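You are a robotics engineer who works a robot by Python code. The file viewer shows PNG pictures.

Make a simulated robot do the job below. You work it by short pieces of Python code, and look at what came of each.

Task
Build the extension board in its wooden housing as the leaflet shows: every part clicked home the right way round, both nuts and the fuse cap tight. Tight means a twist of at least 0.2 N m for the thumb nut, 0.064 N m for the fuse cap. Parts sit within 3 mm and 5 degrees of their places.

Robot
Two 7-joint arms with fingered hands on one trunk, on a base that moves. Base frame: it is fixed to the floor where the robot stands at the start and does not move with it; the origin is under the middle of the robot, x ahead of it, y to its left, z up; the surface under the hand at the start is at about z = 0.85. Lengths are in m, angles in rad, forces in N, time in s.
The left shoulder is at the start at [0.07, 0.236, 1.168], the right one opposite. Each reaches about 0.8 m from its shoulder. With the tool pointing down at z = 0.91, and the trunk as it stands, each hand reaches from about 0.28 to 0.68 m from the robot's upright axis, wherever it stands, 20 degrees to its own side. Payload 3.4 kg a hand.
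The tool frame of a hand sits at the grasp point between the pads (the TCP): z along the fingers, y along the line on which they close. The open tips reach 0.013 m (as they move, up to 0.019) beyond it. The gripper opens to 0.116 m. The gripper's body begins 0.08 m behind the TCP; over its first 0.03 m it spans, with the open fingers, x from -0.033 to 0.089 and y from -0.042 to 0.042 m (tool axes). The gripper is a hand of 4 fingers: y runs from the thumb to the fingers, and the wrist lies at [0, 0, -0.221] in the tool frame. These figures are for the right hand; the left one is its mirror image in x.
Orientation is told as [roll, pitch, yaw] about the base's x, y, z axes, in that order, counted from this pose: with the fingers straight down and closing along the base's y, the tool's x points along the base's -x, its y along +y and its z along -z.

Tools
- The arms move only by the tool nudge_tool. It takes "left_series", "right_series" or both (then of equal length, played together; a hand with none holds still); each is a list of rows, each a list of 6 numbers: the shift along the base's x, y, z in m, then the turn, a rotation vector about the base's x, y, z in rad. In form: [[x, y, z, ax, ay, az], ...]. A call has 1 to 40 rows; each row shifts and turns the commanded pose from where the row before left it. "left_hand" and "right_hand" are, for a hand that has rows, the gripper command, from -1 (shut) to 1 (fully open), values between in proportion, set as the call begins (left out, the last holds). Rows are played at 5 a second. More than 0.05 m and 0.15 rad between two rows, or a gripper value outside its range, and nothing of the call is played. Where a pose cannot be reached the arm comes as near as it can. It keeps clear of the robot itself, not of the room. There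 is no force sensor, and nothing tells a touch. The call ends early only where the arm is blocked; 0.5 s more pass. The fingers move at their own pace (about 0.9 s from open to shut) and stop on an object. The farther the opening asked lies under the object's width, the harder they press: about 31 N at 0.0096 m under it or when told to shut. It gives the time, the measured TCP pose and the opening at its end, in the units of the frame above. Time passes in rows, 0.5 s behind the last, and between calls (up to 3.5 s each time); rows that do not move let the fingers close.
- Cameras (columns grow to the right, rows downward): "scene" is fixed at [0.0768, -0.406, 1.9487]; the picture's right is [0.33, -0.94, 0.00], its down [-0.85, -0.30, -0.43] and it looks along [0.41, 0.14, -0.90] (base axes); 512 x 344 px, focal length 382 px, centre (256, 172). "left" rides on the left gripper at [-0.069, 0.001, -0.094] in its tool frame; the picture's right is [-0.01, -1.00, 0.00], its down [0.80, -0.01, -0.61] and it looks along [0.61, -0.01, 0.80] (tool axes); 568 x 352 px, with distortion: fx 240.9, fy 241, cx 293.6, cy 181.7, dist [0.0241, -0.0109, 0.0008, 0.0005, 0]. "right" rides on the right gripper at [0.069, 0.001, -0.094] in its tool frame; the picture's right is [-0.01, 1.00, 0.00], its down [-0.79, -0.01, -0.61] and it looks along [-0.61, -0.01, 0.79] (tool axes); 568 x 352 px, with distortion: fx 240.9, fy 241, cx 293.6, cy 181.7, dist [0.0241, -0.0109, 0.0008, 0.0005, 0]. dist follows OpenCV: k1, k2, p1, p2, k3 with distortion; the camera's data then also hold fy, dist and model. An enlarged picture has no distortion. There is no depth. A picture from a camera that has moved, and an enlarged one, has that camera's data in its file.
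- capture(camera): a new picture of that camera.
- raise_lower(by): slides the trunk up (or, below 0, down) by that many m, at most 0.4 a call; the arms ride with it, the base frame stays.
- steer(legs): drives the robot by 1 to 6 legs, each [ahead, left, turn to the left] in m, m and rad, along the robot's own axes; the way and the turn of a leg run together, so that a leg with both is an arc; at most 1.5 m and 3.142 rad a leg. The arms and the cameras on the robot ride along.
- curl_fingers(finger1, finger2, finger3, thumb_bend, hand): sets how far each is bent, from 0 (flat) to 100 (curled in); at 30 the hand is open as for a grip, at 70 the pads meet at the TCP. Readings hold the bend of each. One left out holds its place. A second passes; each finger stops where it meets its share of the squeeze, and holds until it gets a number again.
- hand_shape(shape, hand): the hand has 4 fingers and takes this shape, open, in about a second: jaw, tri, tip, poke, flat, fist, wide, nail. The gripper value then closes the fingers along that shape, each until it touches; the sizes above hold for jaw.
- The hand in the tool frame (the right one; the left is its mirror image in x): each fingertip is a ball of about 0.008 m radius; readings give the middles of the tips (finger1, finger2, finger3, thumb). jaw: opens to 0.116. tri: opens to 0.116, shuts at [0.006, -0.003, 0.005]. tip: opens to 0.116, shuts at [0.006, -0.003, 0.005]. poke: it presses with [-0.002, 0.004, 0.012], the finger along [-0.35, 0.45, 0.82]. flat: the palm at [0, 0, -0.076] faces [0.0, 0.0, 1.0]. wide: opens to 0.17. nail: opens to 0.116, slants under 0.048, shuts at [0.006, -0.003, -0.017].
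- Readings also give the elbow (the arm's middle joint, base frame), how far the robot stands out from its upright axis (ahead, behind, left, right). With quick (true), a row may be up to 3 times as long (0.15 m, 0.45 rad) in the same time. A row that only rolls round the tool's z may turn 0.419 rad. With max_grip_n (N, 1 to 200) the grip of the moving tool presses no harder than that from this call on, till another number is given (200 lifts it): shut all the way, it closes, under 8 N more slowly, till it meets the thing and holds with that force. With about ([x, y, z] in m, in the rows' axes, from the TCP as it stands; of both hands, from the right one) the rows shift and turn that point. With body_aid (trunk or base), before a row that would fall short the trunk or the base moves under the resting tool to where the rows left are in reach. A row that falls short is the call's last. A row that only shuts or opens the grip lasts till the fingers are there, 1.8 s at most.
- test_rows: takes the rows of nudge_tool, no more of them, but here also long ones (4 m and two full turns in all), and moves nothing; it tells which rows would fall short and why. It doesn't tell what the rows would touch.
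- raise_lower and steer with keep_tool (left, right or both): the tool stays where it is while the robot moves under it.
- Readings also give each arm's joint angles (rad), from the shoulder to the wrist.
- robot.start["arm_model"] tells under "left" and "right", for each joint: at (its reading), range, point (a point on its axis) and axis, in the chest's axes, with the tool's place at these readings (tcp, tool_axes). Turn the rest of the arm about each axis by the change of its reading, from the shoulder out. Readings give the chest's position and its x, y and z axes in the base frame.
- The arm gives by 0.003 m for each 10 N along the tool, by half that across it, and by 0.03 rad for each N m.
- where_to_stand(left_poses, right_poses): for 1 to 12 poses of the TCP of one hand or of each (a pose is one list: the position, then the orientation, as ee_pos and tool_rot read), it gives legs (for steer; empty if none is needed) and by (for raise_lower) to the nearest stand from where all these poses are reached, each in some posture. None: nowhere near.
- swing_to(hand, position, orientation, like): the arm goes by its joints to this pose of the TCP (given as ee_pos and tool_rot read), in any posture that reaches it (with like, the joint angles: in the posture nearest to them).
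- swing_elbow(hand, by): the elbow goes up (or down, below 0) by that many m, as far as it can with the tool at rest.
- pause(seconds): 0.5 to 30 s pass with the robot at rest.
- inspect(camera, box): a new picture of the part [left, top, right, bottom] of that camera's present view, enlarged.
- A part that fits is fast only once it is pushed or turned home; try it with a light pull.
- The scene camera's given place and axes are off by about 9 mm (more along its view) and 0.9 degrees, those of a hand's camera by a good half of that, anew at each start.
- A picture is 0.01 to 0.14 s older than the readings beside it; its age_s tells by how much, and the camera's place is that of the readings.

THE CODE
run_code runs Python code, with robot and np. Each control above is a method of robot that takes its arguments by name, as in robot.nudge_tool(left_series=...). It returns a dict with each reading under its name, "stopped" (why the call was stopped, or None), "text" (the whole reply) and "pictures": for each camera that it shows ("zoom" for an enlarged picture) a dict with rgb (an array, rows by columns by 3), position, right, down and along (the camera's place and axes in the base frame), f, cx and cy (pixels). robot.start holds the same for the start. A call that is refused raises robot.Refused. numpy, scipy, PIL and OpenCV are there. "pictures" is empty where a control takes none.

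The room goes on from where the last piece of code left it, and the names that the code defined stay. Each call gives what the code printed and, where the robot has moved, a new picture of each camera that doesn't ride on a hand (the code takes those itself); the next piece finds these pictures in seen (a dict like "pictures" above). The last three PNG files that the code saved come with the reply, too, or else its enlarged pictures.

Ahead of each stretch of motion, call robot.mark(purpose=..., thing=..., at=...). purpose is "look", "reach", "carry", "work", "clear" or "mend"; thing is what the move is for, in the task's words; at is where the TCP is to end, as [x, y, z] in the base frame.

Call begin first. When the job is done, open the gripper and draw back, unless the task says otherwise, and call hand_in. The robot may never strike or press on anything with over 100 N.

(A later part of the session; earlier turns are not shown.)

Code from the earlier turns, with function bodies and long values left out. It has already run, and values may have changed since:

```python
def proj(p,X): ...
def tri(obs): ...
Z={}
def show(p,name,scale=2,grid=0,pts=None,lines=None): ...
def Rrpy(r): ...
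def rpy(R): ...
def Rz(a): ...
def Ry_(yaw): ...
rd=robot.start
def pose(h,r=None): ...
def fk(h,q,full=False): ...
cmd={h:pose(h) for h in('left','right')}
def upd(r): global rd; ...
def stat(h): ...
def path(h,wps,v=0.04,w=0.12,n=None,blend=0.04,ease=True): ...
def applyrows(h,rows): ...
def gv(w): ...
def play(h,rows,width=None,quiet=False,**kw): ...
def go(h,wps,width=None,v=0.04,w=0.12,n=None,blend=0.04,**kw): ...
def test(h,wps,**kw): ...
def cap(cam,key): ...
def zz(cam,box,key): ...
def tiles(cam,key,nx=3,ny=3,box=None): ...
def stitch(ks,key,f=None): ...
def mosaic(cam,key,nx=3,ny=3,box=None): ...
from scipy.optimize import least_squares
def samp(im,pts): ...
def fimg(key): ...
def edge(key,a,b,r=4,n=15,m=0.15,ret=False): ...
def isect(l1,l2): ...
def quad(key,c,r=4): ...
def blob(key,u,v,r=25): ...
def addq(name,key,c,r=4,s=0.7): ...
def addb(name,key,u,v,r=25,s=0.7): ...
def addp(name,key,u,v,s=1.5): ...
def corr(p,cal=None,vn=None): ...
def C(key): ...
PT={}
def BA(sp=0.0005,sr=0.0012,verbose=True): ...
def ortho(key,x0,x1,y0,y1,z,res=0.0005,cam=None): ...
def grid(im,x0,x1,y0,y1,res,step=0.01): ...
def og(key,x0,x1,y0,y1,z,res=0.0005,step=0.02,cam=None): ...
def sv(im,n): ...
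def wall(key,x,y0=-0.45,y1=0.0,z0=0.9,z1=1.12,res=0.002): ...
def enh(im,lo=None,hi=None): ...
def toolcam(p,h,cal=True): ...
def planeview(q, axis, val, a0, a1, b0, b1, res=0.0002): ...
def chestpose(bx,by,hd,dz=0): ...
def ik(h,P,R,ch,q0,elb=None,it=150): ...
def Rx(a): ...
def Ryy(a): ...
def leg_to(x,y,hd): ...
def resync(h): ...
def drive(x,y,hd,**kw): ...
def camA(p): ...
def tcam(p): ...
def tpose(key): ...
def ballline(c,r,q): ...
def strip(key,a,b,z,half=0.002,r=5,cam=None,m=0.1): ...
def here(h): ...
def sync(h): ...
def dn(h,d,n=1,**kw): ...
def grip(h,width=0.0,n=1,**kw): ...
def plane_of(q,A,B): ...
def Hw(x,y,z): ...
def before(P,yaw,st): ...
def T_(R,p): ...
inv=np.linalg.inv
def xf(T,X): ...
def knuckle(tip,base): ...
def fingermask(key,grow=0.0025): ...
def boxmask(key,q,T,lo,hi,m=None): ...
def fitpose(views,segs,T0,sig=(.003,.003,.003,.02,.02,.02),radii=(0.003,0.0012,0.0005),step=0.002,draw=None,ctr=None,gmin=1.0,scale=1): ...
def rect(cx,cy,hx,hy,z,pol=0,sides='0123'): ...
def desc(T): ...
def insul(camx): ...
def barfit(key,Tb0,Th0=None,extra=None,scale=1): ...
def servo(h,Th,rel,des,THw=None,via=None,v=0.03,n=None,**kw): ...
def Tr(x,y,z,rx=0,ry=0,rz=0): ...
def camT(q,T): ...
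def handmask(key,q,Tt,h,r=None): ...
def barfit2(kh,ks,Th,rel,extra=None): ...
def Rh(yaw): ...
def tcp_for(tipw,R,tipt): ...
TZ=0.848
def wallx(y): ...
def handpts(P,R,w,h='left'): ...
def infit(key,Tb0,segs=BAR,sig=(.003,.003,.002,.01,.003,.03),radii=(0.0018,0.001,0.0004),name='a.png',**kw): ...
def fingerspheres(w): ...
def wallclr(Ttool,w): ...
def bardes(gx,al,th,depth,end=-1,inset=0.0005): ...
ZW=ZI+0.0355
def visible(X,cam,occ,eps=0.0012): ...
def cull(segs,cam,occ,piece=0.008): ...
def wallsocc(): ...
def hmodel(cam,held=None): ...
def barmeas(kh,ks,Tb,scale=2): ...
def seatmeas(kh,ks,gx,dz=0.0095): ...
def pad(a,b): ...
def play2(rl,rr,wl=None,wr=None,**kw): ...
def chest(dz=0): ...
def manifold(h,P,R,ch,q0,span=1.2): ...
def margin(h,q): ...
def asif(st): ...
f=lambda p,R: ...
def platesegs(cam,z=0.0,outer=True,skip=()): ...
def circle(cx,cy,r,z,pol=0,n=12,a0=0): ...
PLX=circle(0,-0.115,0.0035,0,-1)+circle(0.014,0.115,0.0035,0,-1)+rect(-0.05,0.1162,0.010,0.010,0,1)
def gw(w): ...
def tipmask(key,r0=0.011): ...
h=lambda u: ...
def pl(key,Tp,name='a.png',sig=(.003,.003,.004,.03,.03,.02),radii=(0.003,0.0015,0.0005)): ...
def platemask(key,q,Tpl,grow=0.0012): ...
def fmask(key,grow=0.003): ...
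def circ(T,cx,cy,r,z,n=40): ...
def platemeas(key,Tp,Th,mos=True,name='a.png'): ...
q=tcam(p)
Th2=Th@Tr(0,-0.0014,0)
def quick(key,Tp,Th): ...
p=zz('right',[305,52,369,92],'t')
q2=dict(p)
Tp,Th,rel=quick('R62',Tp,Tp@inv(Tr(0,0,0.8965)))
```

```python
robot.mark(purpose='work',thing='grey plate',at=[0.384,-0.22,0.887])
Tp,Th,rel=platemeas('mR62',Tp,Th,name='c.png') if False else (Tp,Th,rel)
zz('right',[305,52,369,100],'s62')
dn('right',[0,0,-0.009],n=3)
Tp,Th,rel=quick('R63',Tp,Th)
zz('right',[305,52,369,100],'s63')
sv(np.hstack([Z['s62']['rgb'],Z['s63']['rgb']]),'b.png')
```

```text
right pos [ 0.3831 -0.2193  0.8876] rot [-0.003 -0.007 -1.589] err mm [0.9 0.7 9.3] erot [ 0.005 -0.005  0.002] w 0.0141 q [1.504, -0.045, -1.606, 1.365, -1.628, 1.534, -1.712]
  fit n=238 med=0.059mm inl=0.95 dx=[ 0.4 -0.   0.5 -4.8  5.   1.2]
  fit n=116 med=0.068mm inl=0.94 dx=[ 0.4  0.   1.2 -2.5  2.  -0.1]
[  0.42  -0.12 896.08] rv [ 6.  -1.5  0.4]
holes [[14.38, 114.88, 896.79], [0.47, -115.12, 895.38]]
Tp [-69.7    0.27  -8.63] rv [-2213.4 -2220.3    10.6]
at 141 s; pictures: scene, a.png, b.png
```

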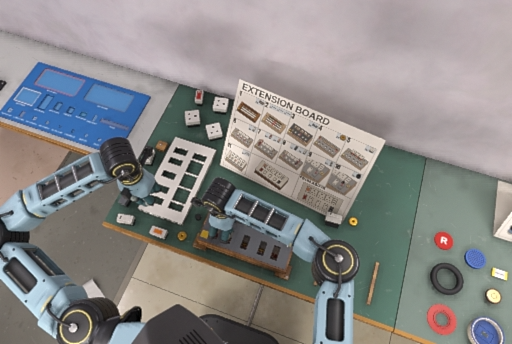

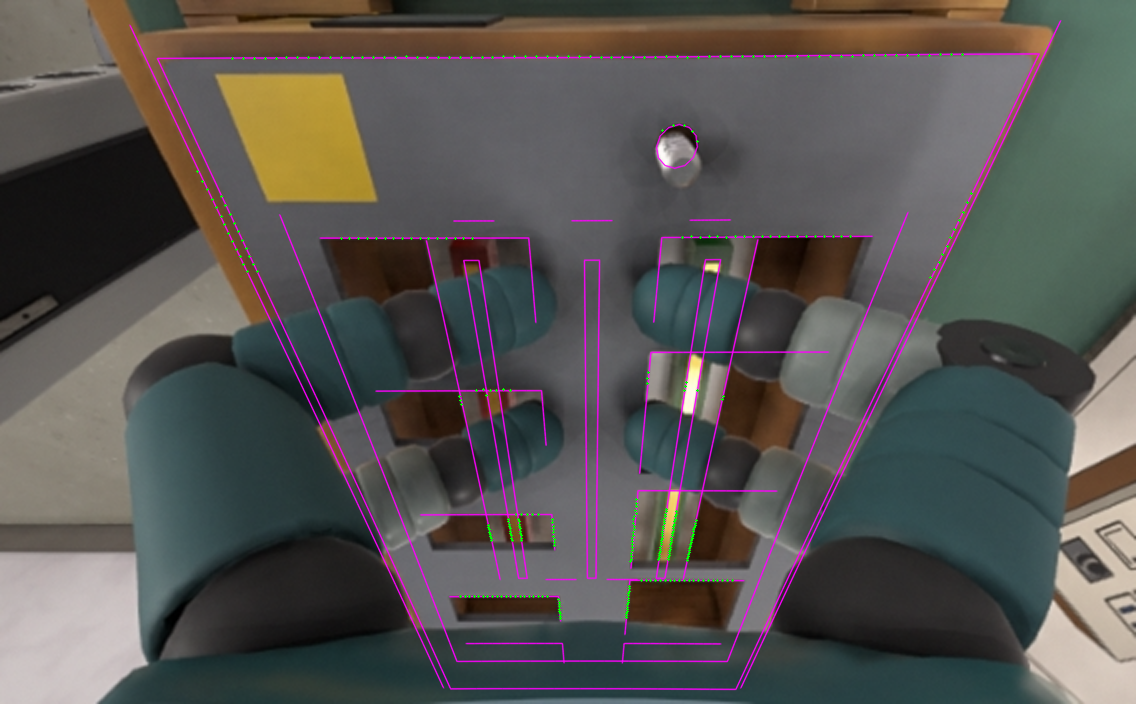

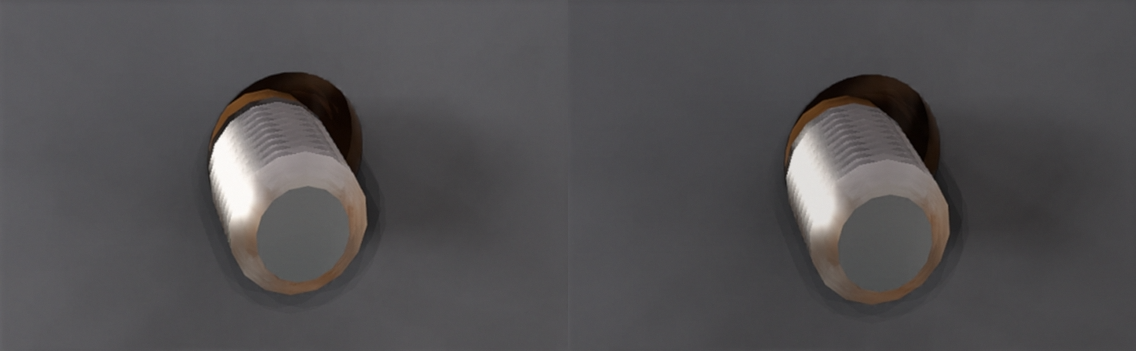

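```python
dn('right',[0,0,0.0135],n=3)
Tp,Th,rel=quick('R64',Tp,Th)
zz('right',[305,52,369,100],'s64')
sv(np.hstack([Z['s63']['rgb'],Z['s64']['rgb']]),'b.png')
```

```text
right pos [ 0.3828 -0.2192  0.8933] rot [-0.007 -0.009 -1.587] err mm [0.6 0.8 1.5] erot [ 0.003 -0.001  0.004] w 0.0136 q [1.513, -0.04, -1.595, 1.379, -1.618, 1.545, -1.707]
  fit n=243 med=0.062mm inl=0.87 dx=[-0.1  0.2 -0.2 11.9 30.2 -0.2]
  fit n=97 med=0.067mm inl=0.99 dx=[ 0.9  0.  -4.7  2.3  0.5  0.6]
[ -0.68   0.11 899.9 ] rv [15.7 28.2 -0.3]
holes [[13.37, 115.09, 901.3], [-0.74, -114.88, 898.1]]
Tp [-69.47   0.13  -7.57] rv [-2192.4 -2199.3    -9.5]
at 142 s; pictures: scene, a.png, b.png
```

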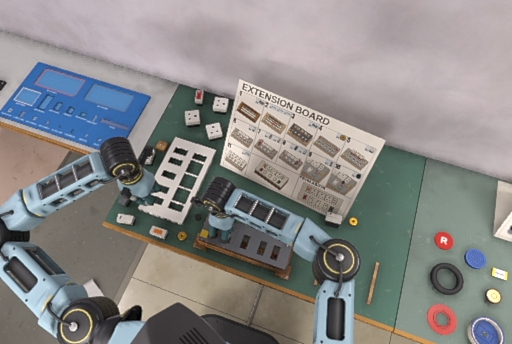

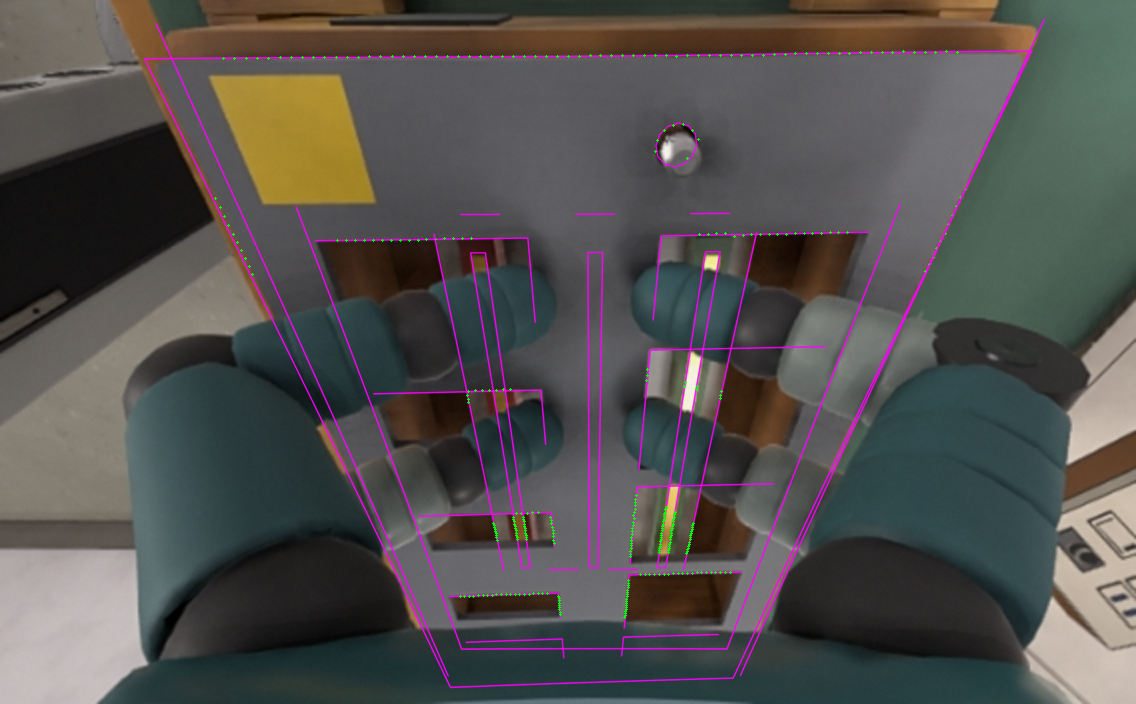

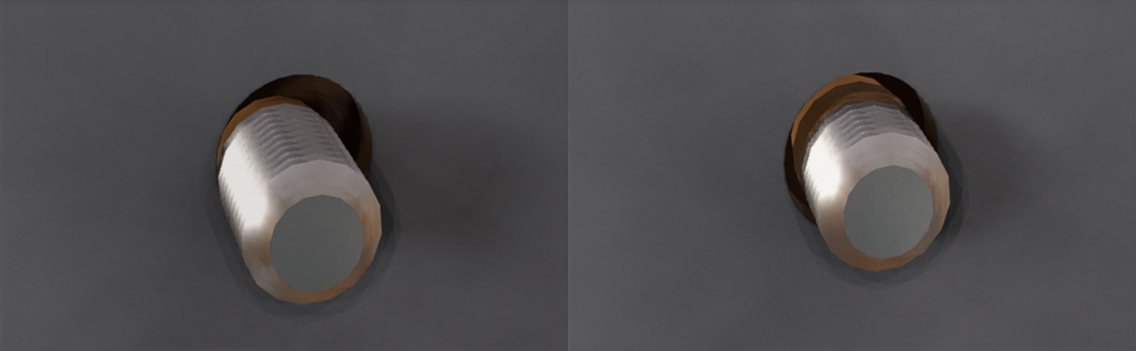

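```python
dn('right',[0,0,-0.0075],n=3)
zz('right',[305,52,369,100],'s65')
robot.mark(purpose='clear',thing='grey plate',at=[0.384,-0.22,0.92])
grip('right',0.038)
zz('right',[305,52,369,100],'s66')
sv(np.hstack([Z['s65']['rgb'],Z['s66']['rgb']]),'b.png')
cap('right','R66');show(Z['R66'],'a.png',2)
uv=proj(C('L52'),np.array([Hw(0,0.128,ZW)]))[0];print(uv)
zz('left',[uv[0]-60,uv[1]-45,min(uv[0]+60,568),uv[1]+45],'t');show(Z['t'],'c.png',2)
```

```text
right pos [ 0.3832 -0.2194  0.8876] rot [-0.004 -0.013 -1.59 ] err mm [1.  0.6 3.3] erot [-0.001 -0.004  0.001] w 0.0135 q [1.508, -0.045, -1.606, 1.37, -1.627, 1.539, -1.707]
right pos [ 0.3842 -0.2204  0.886 ] rot [-0.006 -0.015 -1.59 ] err mm [ 2.  -0.4  1.7] erot [-0.003 -0.002  0.001] w 0.0377 q [1.504, -0.045, -1.609, 1.368, -1.627, 1.538, -1.709]
[495.4986  60.35  ]
at 144 s; pictures: scene, b.png, a.png, c.png
```

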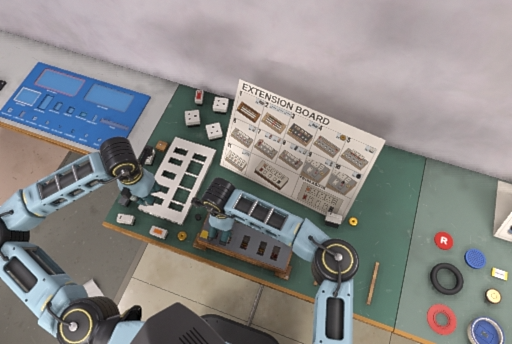

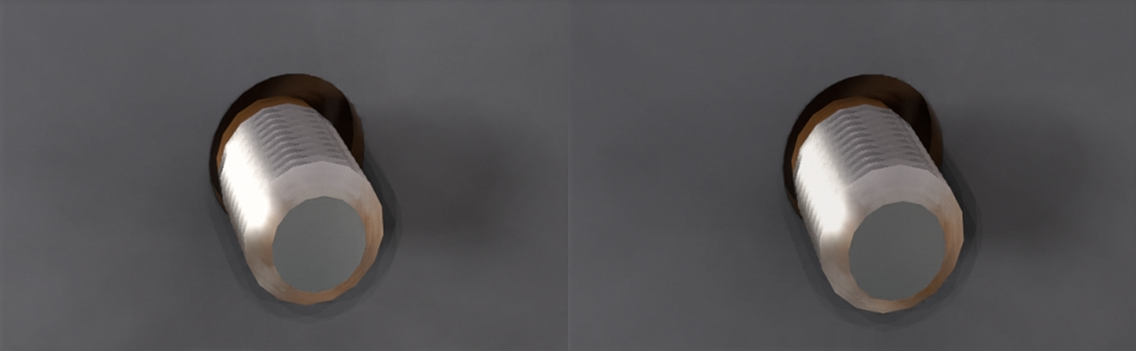

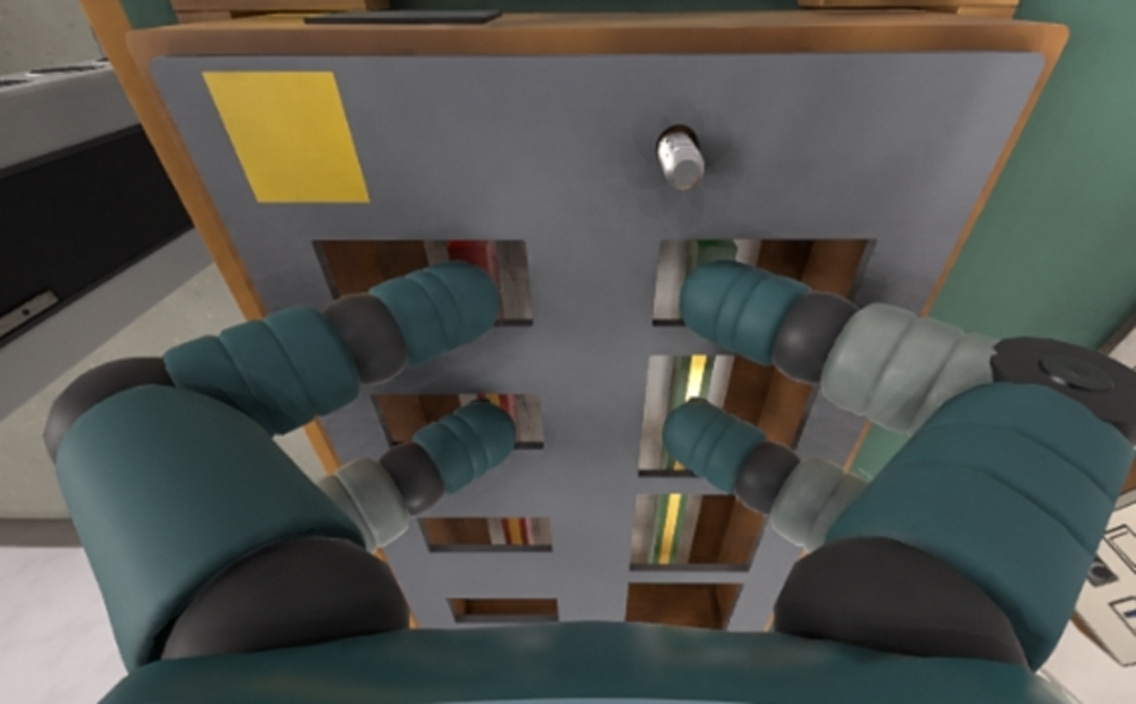

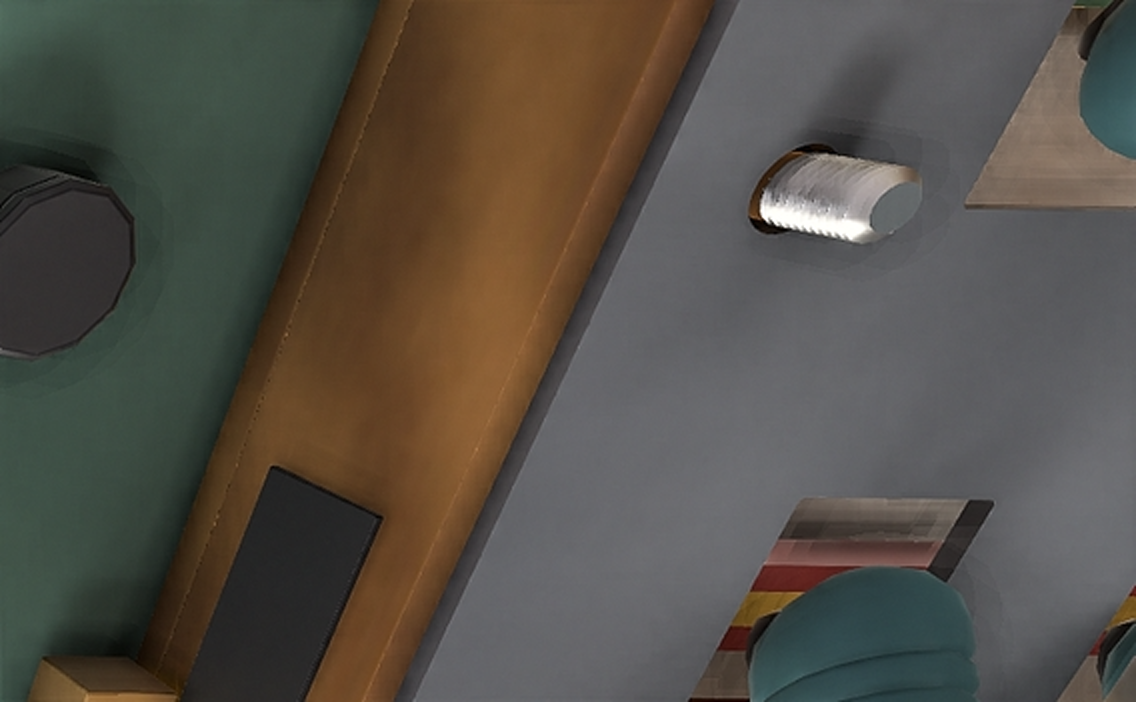

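```python
print(PT['footc'],PT['footr'],PT['propr'])
Rg=Ry_(-np.pi/2)
N=PT['nutR'];P=np.array([N[0],N[1]-0.0192,0.880])
p0=cmd['right'][0]
wps=[(p0+[0,0,0.036],None),(np.array([0.40,-0.47,0.93]),Rg),(np.array([0.49,-0.595,0.925]),Rg),(P+[0,0,0.02],Rg),(P,Rg)]
test('right',wps,v=0.04,blend=0.03)
robot.mark(purpose='reach',thing='right thumb nut',at=[float(N[0]),float(N[1]-0.0192),0.849])
rows=[[0,0,0.006,0,0,0],[0,0,0.012,0,0,0]]
applyrows('right',rows);rows2=path('right',wps,v=0.04,blend=0.03);cmd['right']=(p0,cmd['right'][1])
play('right',rows+rows2)
cap('right','R67');show(Z['R67'],'a.png',2)
zz('scene',[310,190,400,250],'S67');show(Z['S67'],'b.png',2)
```

```text
[ 0.7641 -0.1539  0.8509] [ 0.6979 -0.5696  0.8521] [ 0.701  -0.4858  0.8528]
every row is in reach
right fingertips at the last pose, as now bent (base frame): [[0.55, -0.568, 0.897], [0.55, -0.606, 0.897], [0.498, -0.606, 0.897], [0.498, -0.568, 0.897]]
right pos [ 0.5261 -0.5858  0.883 ] rot [ 0.     0.    -1.571] err mm [3.2 1.6 3. ] erot [-0. -0. -0.] w 0.0375 q [1.471, 0.759, -1.548, 1.319, -1.63, 1.506, -2.583]
at 149 s; pictures: scene, a.png, b.png
```

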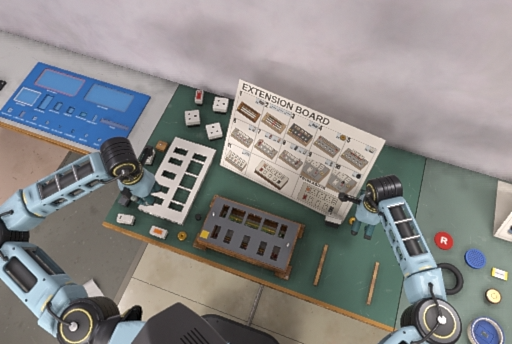

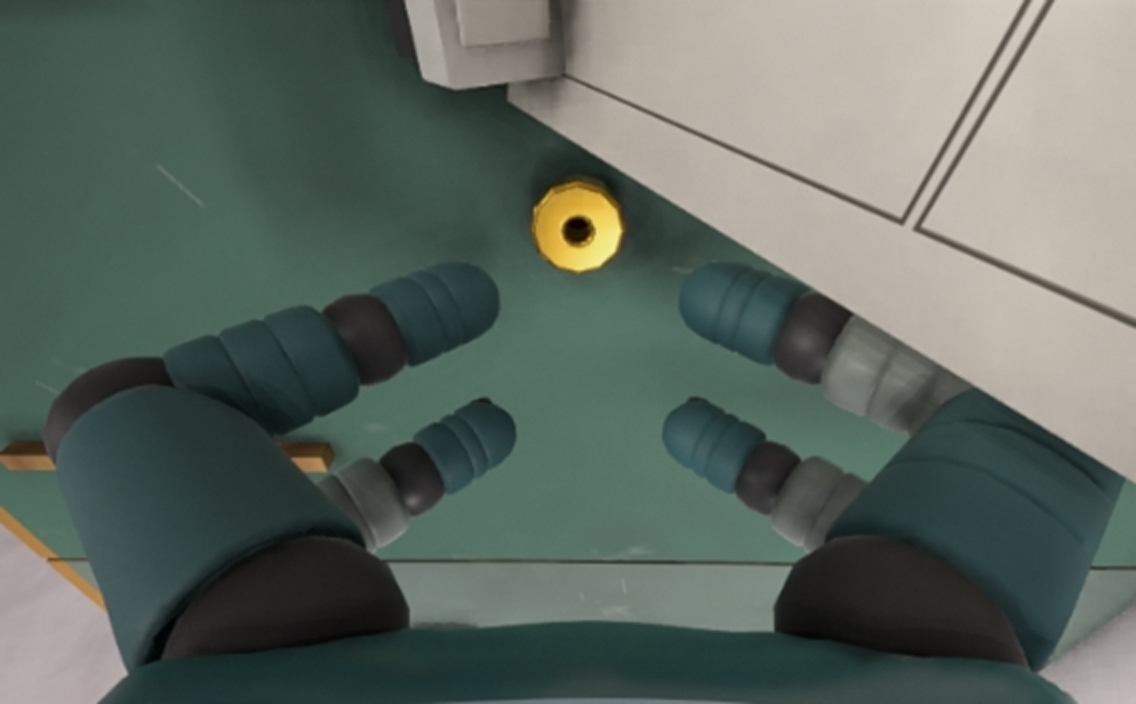

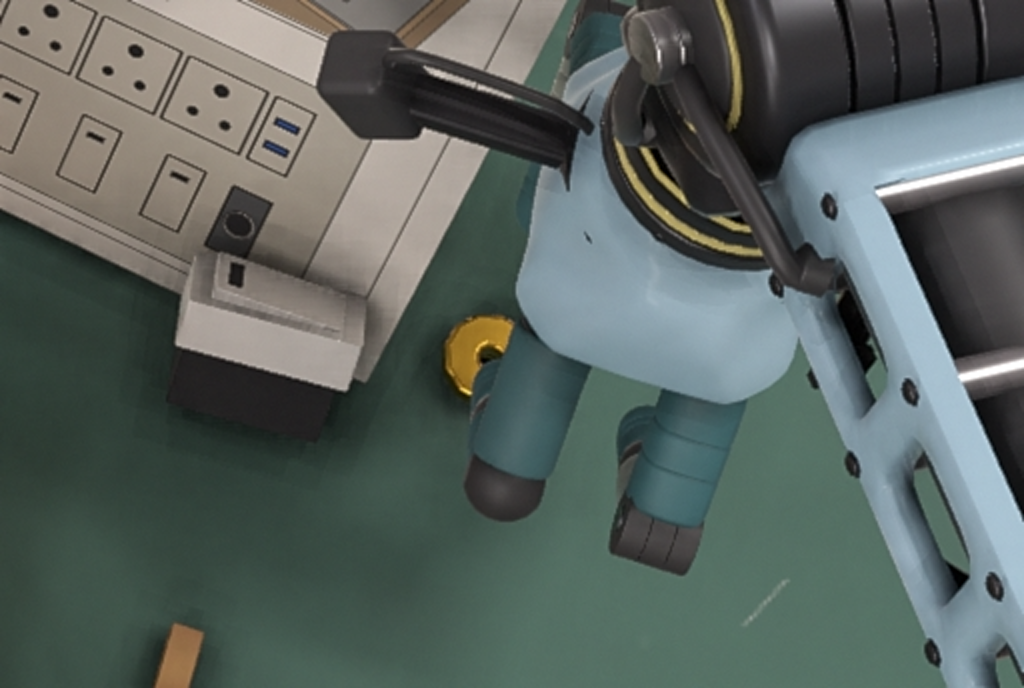

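```python
p=zz('right',[242,82,336,140],'Rn');show(p,'a.png',2)
q=C('Rn');print(q['position'],q['f'])
zz('left',[335,95,429,153],'Ln');show(Z['Ln'],'b.png',2)
```

```text
[ 0.5272 -0.5204  0.9791] 1458.1
at 149 s; pictures: a.png, b.png
```

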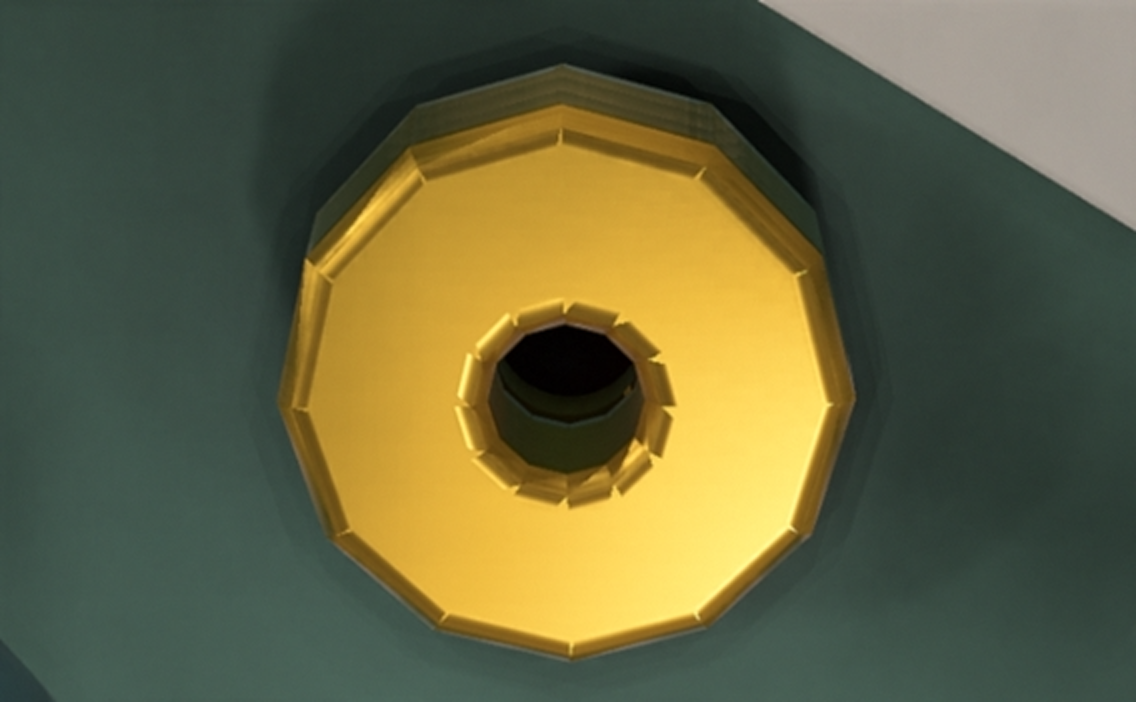

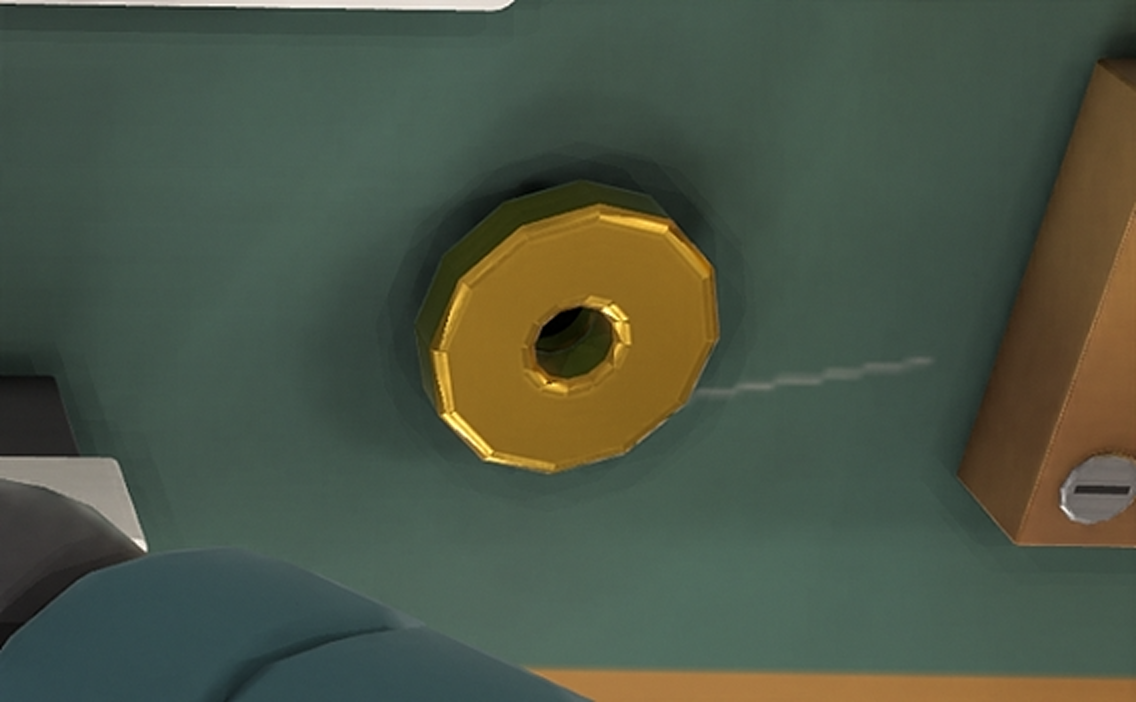

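```python
top=[(562,105),(716,143),(823,252),(854,397),(809,535),(706,625),(571,659),(437,628),(333,540),(280,404),(307,256),(411,148)]
inn=[(562,143),(698,178),(796,275),(828,403),(789,528),(696,614),(570,643),(445,613),(351,531),(307,408),(331,280),(426,181)]
bot={0:(563,65),1:(708,100),11:(417,104),10:(317,212)}
def res(x):
    cx,cy,r,a,zt,ri,zi=x;e=[]
    V=lambda k,r,z:[cx+r*np.cos(a-k*np.pi/6),cy+r*np.sin(a-k*np.pi/6),z]
    for k,uv in enumerate(top): e+=list(proj(q,np.array([V(k,r,zt)]))[0]-h(np.array(uv)))
    for k,uv in enumerate(inn): e+=list(proj(q,np.array([V(k,ri,zi)]))[0]-h(np.array(uv)))
    for k,uv in bot.items(): e+=list(proj(q,np.array([V(k,r,TZ+0.001)]))[0]-h(np.array(uv)))
    return np.array(e)
s=least_squares(res,[0.523,-0.568,0.012,np.pi/2,0.857,0.011,0.858],x_scale=1e-3);print(s.x,np.abs(s.fun).mean())
Pt,Rt=tpose('Rn');Tt=T_(Rt,Pt);print(xf(inv(Tt),np.array([s.x[0],s.x[1],s.x[6]])),rd['right_fingertips'])
```

```text
[ 0.524  -0.5705  0.0127  1.5754  0.8549  0.0115  0.8557] 0.6855547341582502
[ 0.0162 -0.0034  0.025 ] [[0.0183, 0.0255, -0.0166], [-0.0191, 0.0266, -0.0159], [-0.0187, -0.0259, -0.016], [0.0185, -0.0266, -0.0149]]
at 149 s; pictures: none, as the robot has not moved
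```

```python
def nutsegs(cam,r=0.0126,ri=0.0115):
    s=[];V=lambda k,r,z:(r*np.cos(k*np.pi/6),r*np.sin(k*np.pi/6),z)
    for k in range(12):
        n=np.array([np.cos((k+.5)*np.pi/6),np.sin((k+.5)*np.pi/6)]);facing=(cam[:2]-n*r)@n>0
        if not facing: s.append((V(k,r,-0.0008),V(k+1,r,-0.0008),1))
    return s
def nutfit(key,Tn,sig=(.003,.003,.003,.02,.02,.15),name='a.png',mask=True,radii=(0.002,0.001,0.0004),sc=2):
    q=tcam(Z[key]);c=xf(inv(Tn),q['position']);dr={}
    V=lambda k,r,z:(r*np.cos(k*np.pi/6),r*np.sin(k*np.pi/6),z)
    s=[(V(k,0.0126,-0.0008),V(k+1,0.0126,-0.0008),1) for k in range(12)]+[(V(k,0.0033,-0.0008),V(k+1,0.0033,-0.0008),-1) for k in range(12) if (c[:2]@np.array([np.cos((k+.5)*np.pi/6),np.sin((k+.5)*np.pi/6)]))>0]
    T=fitpose([(key,q,fingermask(key,0.0) if mask else None)],s,Tn,sig=sig,radii=radii,step=0.0008,draw=dr,scale=sc);sv(dr[key],name);print('nut in tool',desc(T));return T
Tn=inv(Tt)@T_(Rz(0.005),[0.524,-0.5705,0.8557])
Tn=nutfit('Rn',Tn,sig=(.003,.003,.0003,.002,.002,.15),name='b.png')
play('right',[[-0.001,-0.0012,-0.006,0,0,0],[-0.001,-0.0012,-0.012,0,0,0],[-0.0004,-0.0004,-0.010,0,0,0],[0,0,-0.005,0,0,0],[0,0,-0.002,0,0,0]])
zz('right',[220,90,360,177],'Rn2');Pt,Rt=tpose('Rn2');Tn=nutfit('Rn2',inv(T_(Rt,Pt))@Tt@Tn,sig=(.003,.003,.002,.003,.003,.1))
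```

```text
fit n=97 med=0.126mm inl=0.61 dx=[-0.   0.4 -0.3  1.  -0.   7. ]
nut in tool [16.53 -3.45 25.36] rv [-2231.3 -2209.9     5.2]
right pos [ 0.5229 -0.5895  0.8476] rot [ 0.     0.    -1.571] err mm [2.4 0.7 2.6] erot [-0. -0. -0.] w 0.0375 q [1.412, 0.763, -1.567, 1.312, -1.656, 1.438, -2.59]
  fit n=101 med=0.122mm inl=0.69 dx=[ 0.  -1.   0.6  0.6  0.5 -3.3]
nut in tool [19.24  0.09 -8.61] rv [-2228.9 -2212.1     3.5]
at 150 s; pictures: scene, b.png, a.png
```

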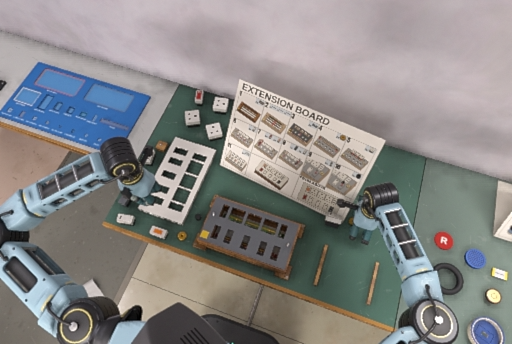

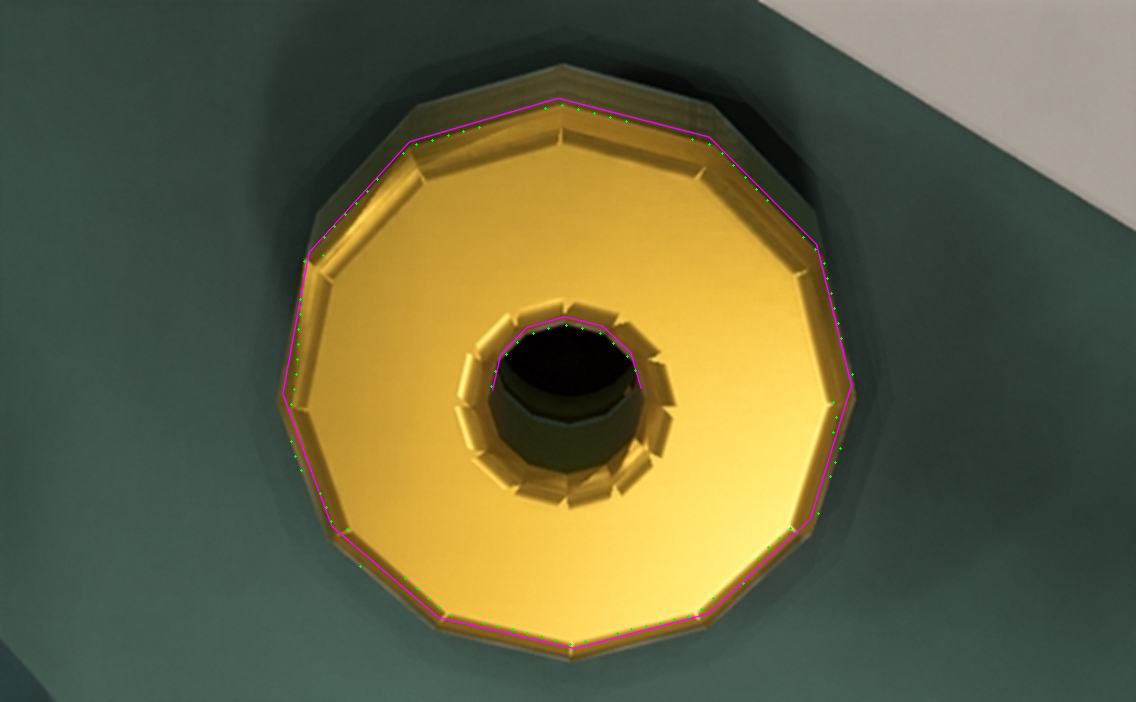

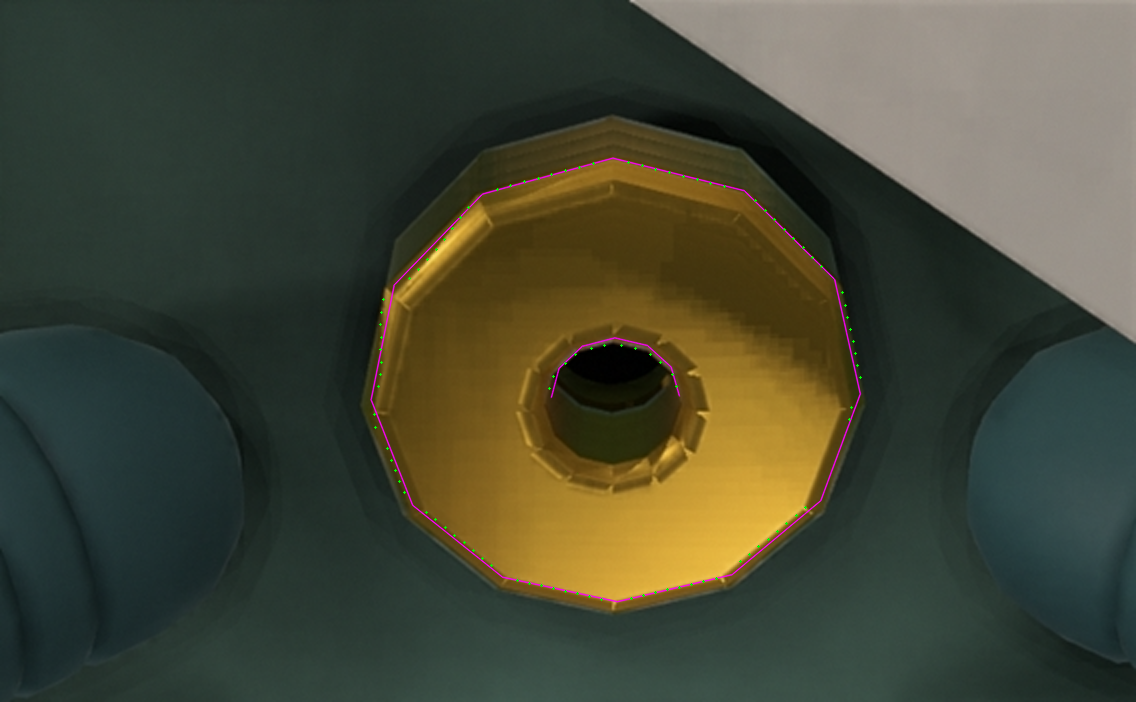

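```python
dn('right',[0,0,-0.0015])
grip('right',0.0,max_grip_n=10);print(rd['right_fingertips'])
zz('right',[220,90,360,177],'Rn3');show(Z['Rn3'],'a.png',2)
cap('right','R68');show(Z['R68'],'b.png',2)
```

```text
right pos [ 0.5223 -0.5888  0.8459] rot [ 0.     0.    -1.571] err mm [1.8 1.4 2.4] erot [-0. -0. -0.] w 0.0375 q [1.41, 0.766, -1.567, 1.316, -1.658, 1.435, -2.588]
right pos [ 0.5223 -0.5888  0.8459] rot [ 0.     0.    -1.571] err mm [1.8 1.4 2.4] erot [-0. -0. -0.] w 0.0138 q [1.408, 0.766, -1.567, 1.316, -1.656, 1.435, -2.588]
[[0.0187, 0.0188, -0.0171], [-0.0192, 0.008, -0.0168], [-0.0188, -0.0082, -0.0173], [0.0191, -0.0179, -0.0166]]
at 152 s; pictures: scene, a.png, b.png
```

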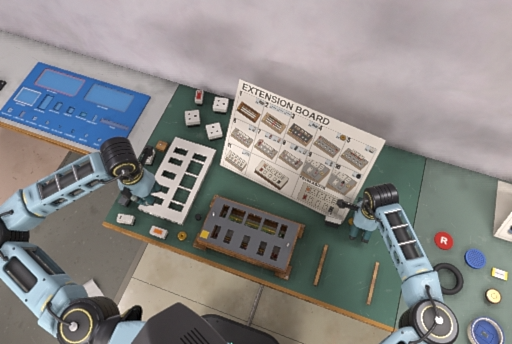

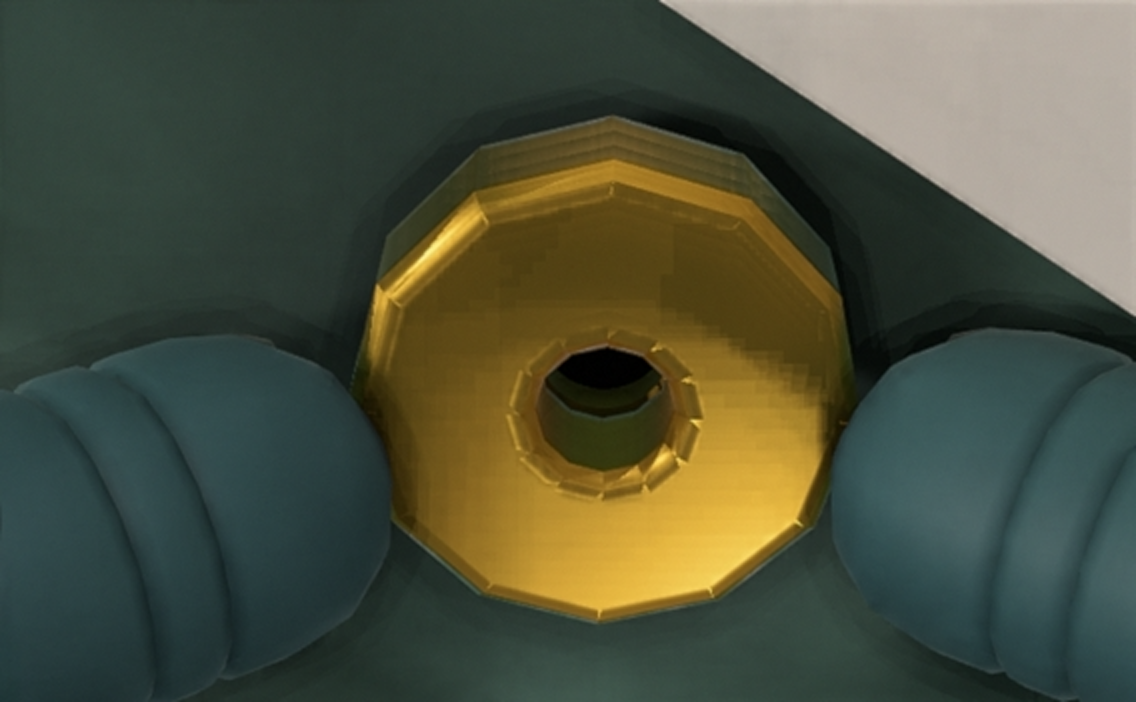

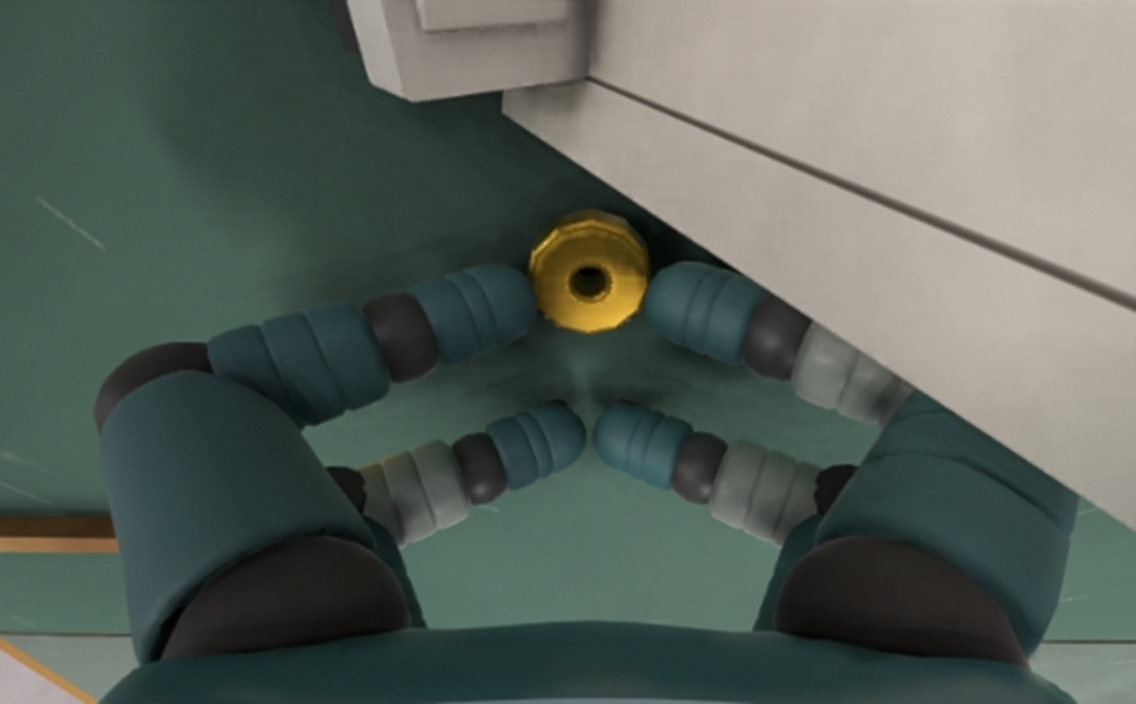

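```python
play('right',[[0,0,0.0015,0,0,0],[0,0,0.0015,0,0,0],[0]*6,[0]*6]);print(rd['right_fingertips'])
zz('right',[220,90,360,177],'Rn4');show(Z['Rn4'],'a.png',2)
```

```text
right pos [ 0.5215 -0.5895  0.8474] rot [ 0.002  0.    -1.571] err mm [1.  0.7 0.9] erot [-0.    -0.002 -0.   ] w 0.0097 q [1.414, 0.766, -1.566, 1.318, -1.656, 1.44, -2.587]
[[0.019, 0.0146, -0.0204], [-0.0187, 0.0051, -0.0196], [-0.0188, -0.0058, -0.0184], [0.0188, -0.0161, -0.0175]]
at 154 s; pictures: scene, a.png
```

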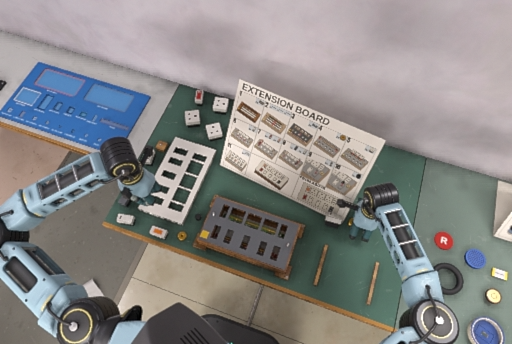

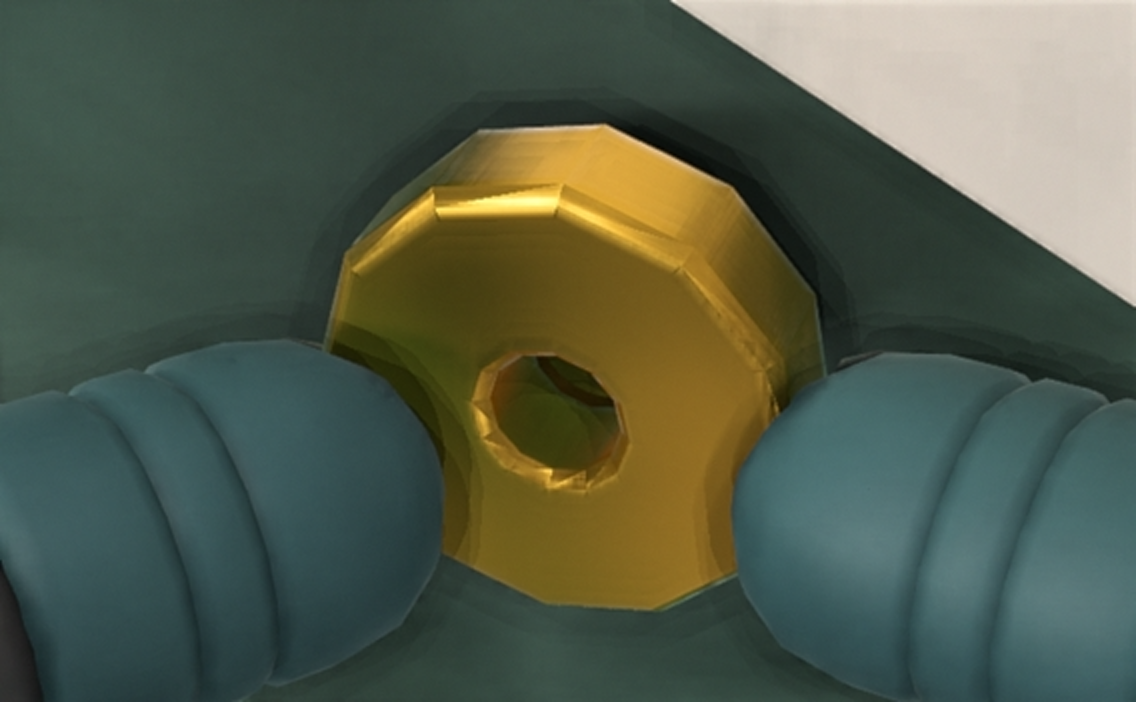

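```python
robot.mark(purpose='mend',thing='right thumb nut',at=[0.5215,-0.5895,0.8474])
grip('right',0.030)
zz('right',[220,90,360,177],'Rn5');show(Z['Rn5'],'a.png',2);print(rd['right_fingertips'])
```

```text
right pos [ 0.5215 -0.5893  0.8474] rot [ 0.     0.    -1.571] err mm [1.  0.9 0.9] erot [-0. -0. -0.] w 0.0299 q [1.414, 0.766, -1.566, 1.318, -1.656, 1.44, -2.587]
[[0.0194, 0.0232, -0.018], [-0.019, 0.0211, -0.018], [-0.0185, -0.0223, -0.0175], [0.0185, -0.0225, -0.0174]]
at 155 s; pictures: scene, a.png
```

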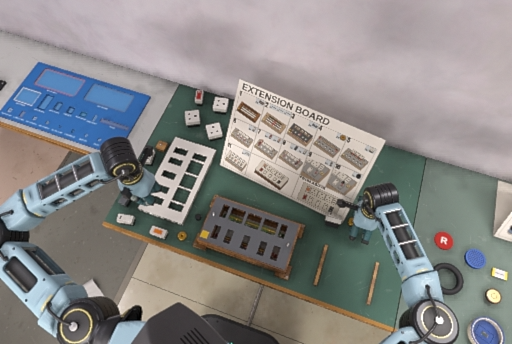

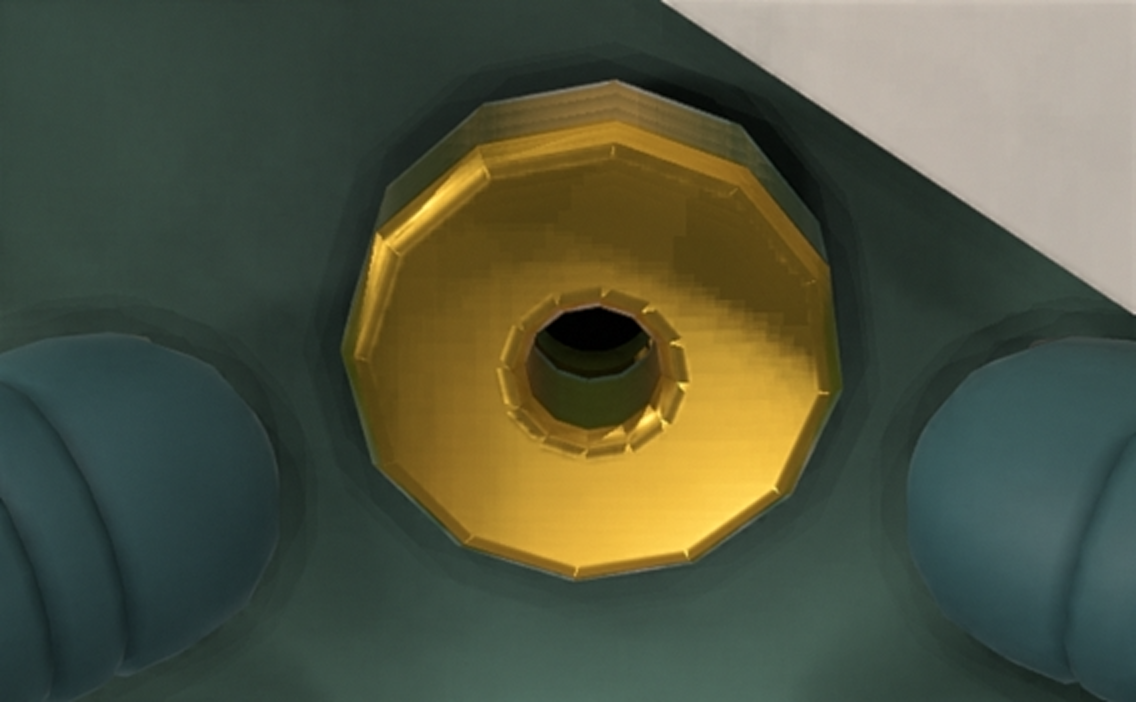

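```python
def nutpts(key,T0,top={},inn={},bot={},hole={},sig=(.01,.01,.005,.3,.3,.3),sc=2):
    """vertex k at angle -k*30deg in the nut frame (z up, origin top centre); pixel coords in the sc-times picture"""
    q=tcam(Z[key]);V=lambda k,r,z:[r*np.cos(-k*np.pi/6),r*np.sin(-k*np.pi/6),z]
    X=[];U=[]
    for D,r,z in((top,0.0127,-0.0008),(inn,0.0115,0),(bot,0.0127,-0.0067),(hole,0.0045,0)):
        for k,uv in D.items(): X.append(V(k,r,z));U.append((np.array(uv)+.5)/sc-.5)
    X=np.array(X);U=np.array(U)
    f=lambda x:np.r_[(proj(q,xf(T0@Tr(*x),X))-U).ravel(),x/np.array(sig)]
    s=least_squares(f,np.zeros(6),x_scale=1e-3,loss='soft_l1');T=T0@Tr(*s.x)
    print('res',np.abs(s.fun[:-6]).mean().round(2),'nut top',np.round(T[:3,3]*1000,2),'axis',np.round(T[:3,2],3));return T
Tn0=T_(np.diag([1.,-1,-1]),[0.02,0,-0.0095])
top=dict(enumerate([(617,121),(749,166),(830,267),(842,390),(790,495),(692,562),(576,581),(461,545),(374,463),(343,352),(376,236),(479,146)]))
Tn=nutpts('Rn5',Tn0,top=top,inn={0:(612,156),4:(773,488),5:(687,551),6:(578,567),7:(471,535),9:(371,360),10:(399,256),11:(490,178),3:(819,393)},bot={0:(615,80),1:(740,123),11:(482,104),10:(386,189)})
```

```text
res 0.68 nut top [21.11 -0.95 -9.3 ] axis [-0.01   0.012 -1.   ]
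at 155 s; pictures: none, as the robot has not moved
```

```python
robot.mark(purpose='reach',thing='right thumb nut',at=[0.5215,-0.5873,0.847])
dn('right',[0,0.0018,-0.0004])
grip('right',0.0,max_grip_n=6);print(rd['right_fingertips'])
zz('right',[220,90,360,177],'Rn6');show(Z['Rn6'],'a.png',2)
```

```text
right pos [ 0.523  -0.5868  0.848 ] rot [ 0.     0.    -1.571] err mm [2.5 1.6 1.9] erot [-0. -0. -0.] w 0.0298 q [1.414, 0.761, -1.566, 1.314, -1.656, 1.44, -2.587]
right pos [ 0.5229 -0.5861  0.8479] rot [ 0.002  0.    -1.571] err mm [2.4 2.3 1.8] erot [-0.    -0.002 -0.   ] w 0.011 q [1.414, 0.761, -1.566, 1.314, -1.655, 1.44, -2.585]
[[0.0188, 0.0168, -0.0174], [-0.0186, 0.0073, -0.017], [-0.0192, -0.0067, -0.0171], [0.0194, -0.0167, -0.0168]]
at 156 s; pictures: scene, a.png
```

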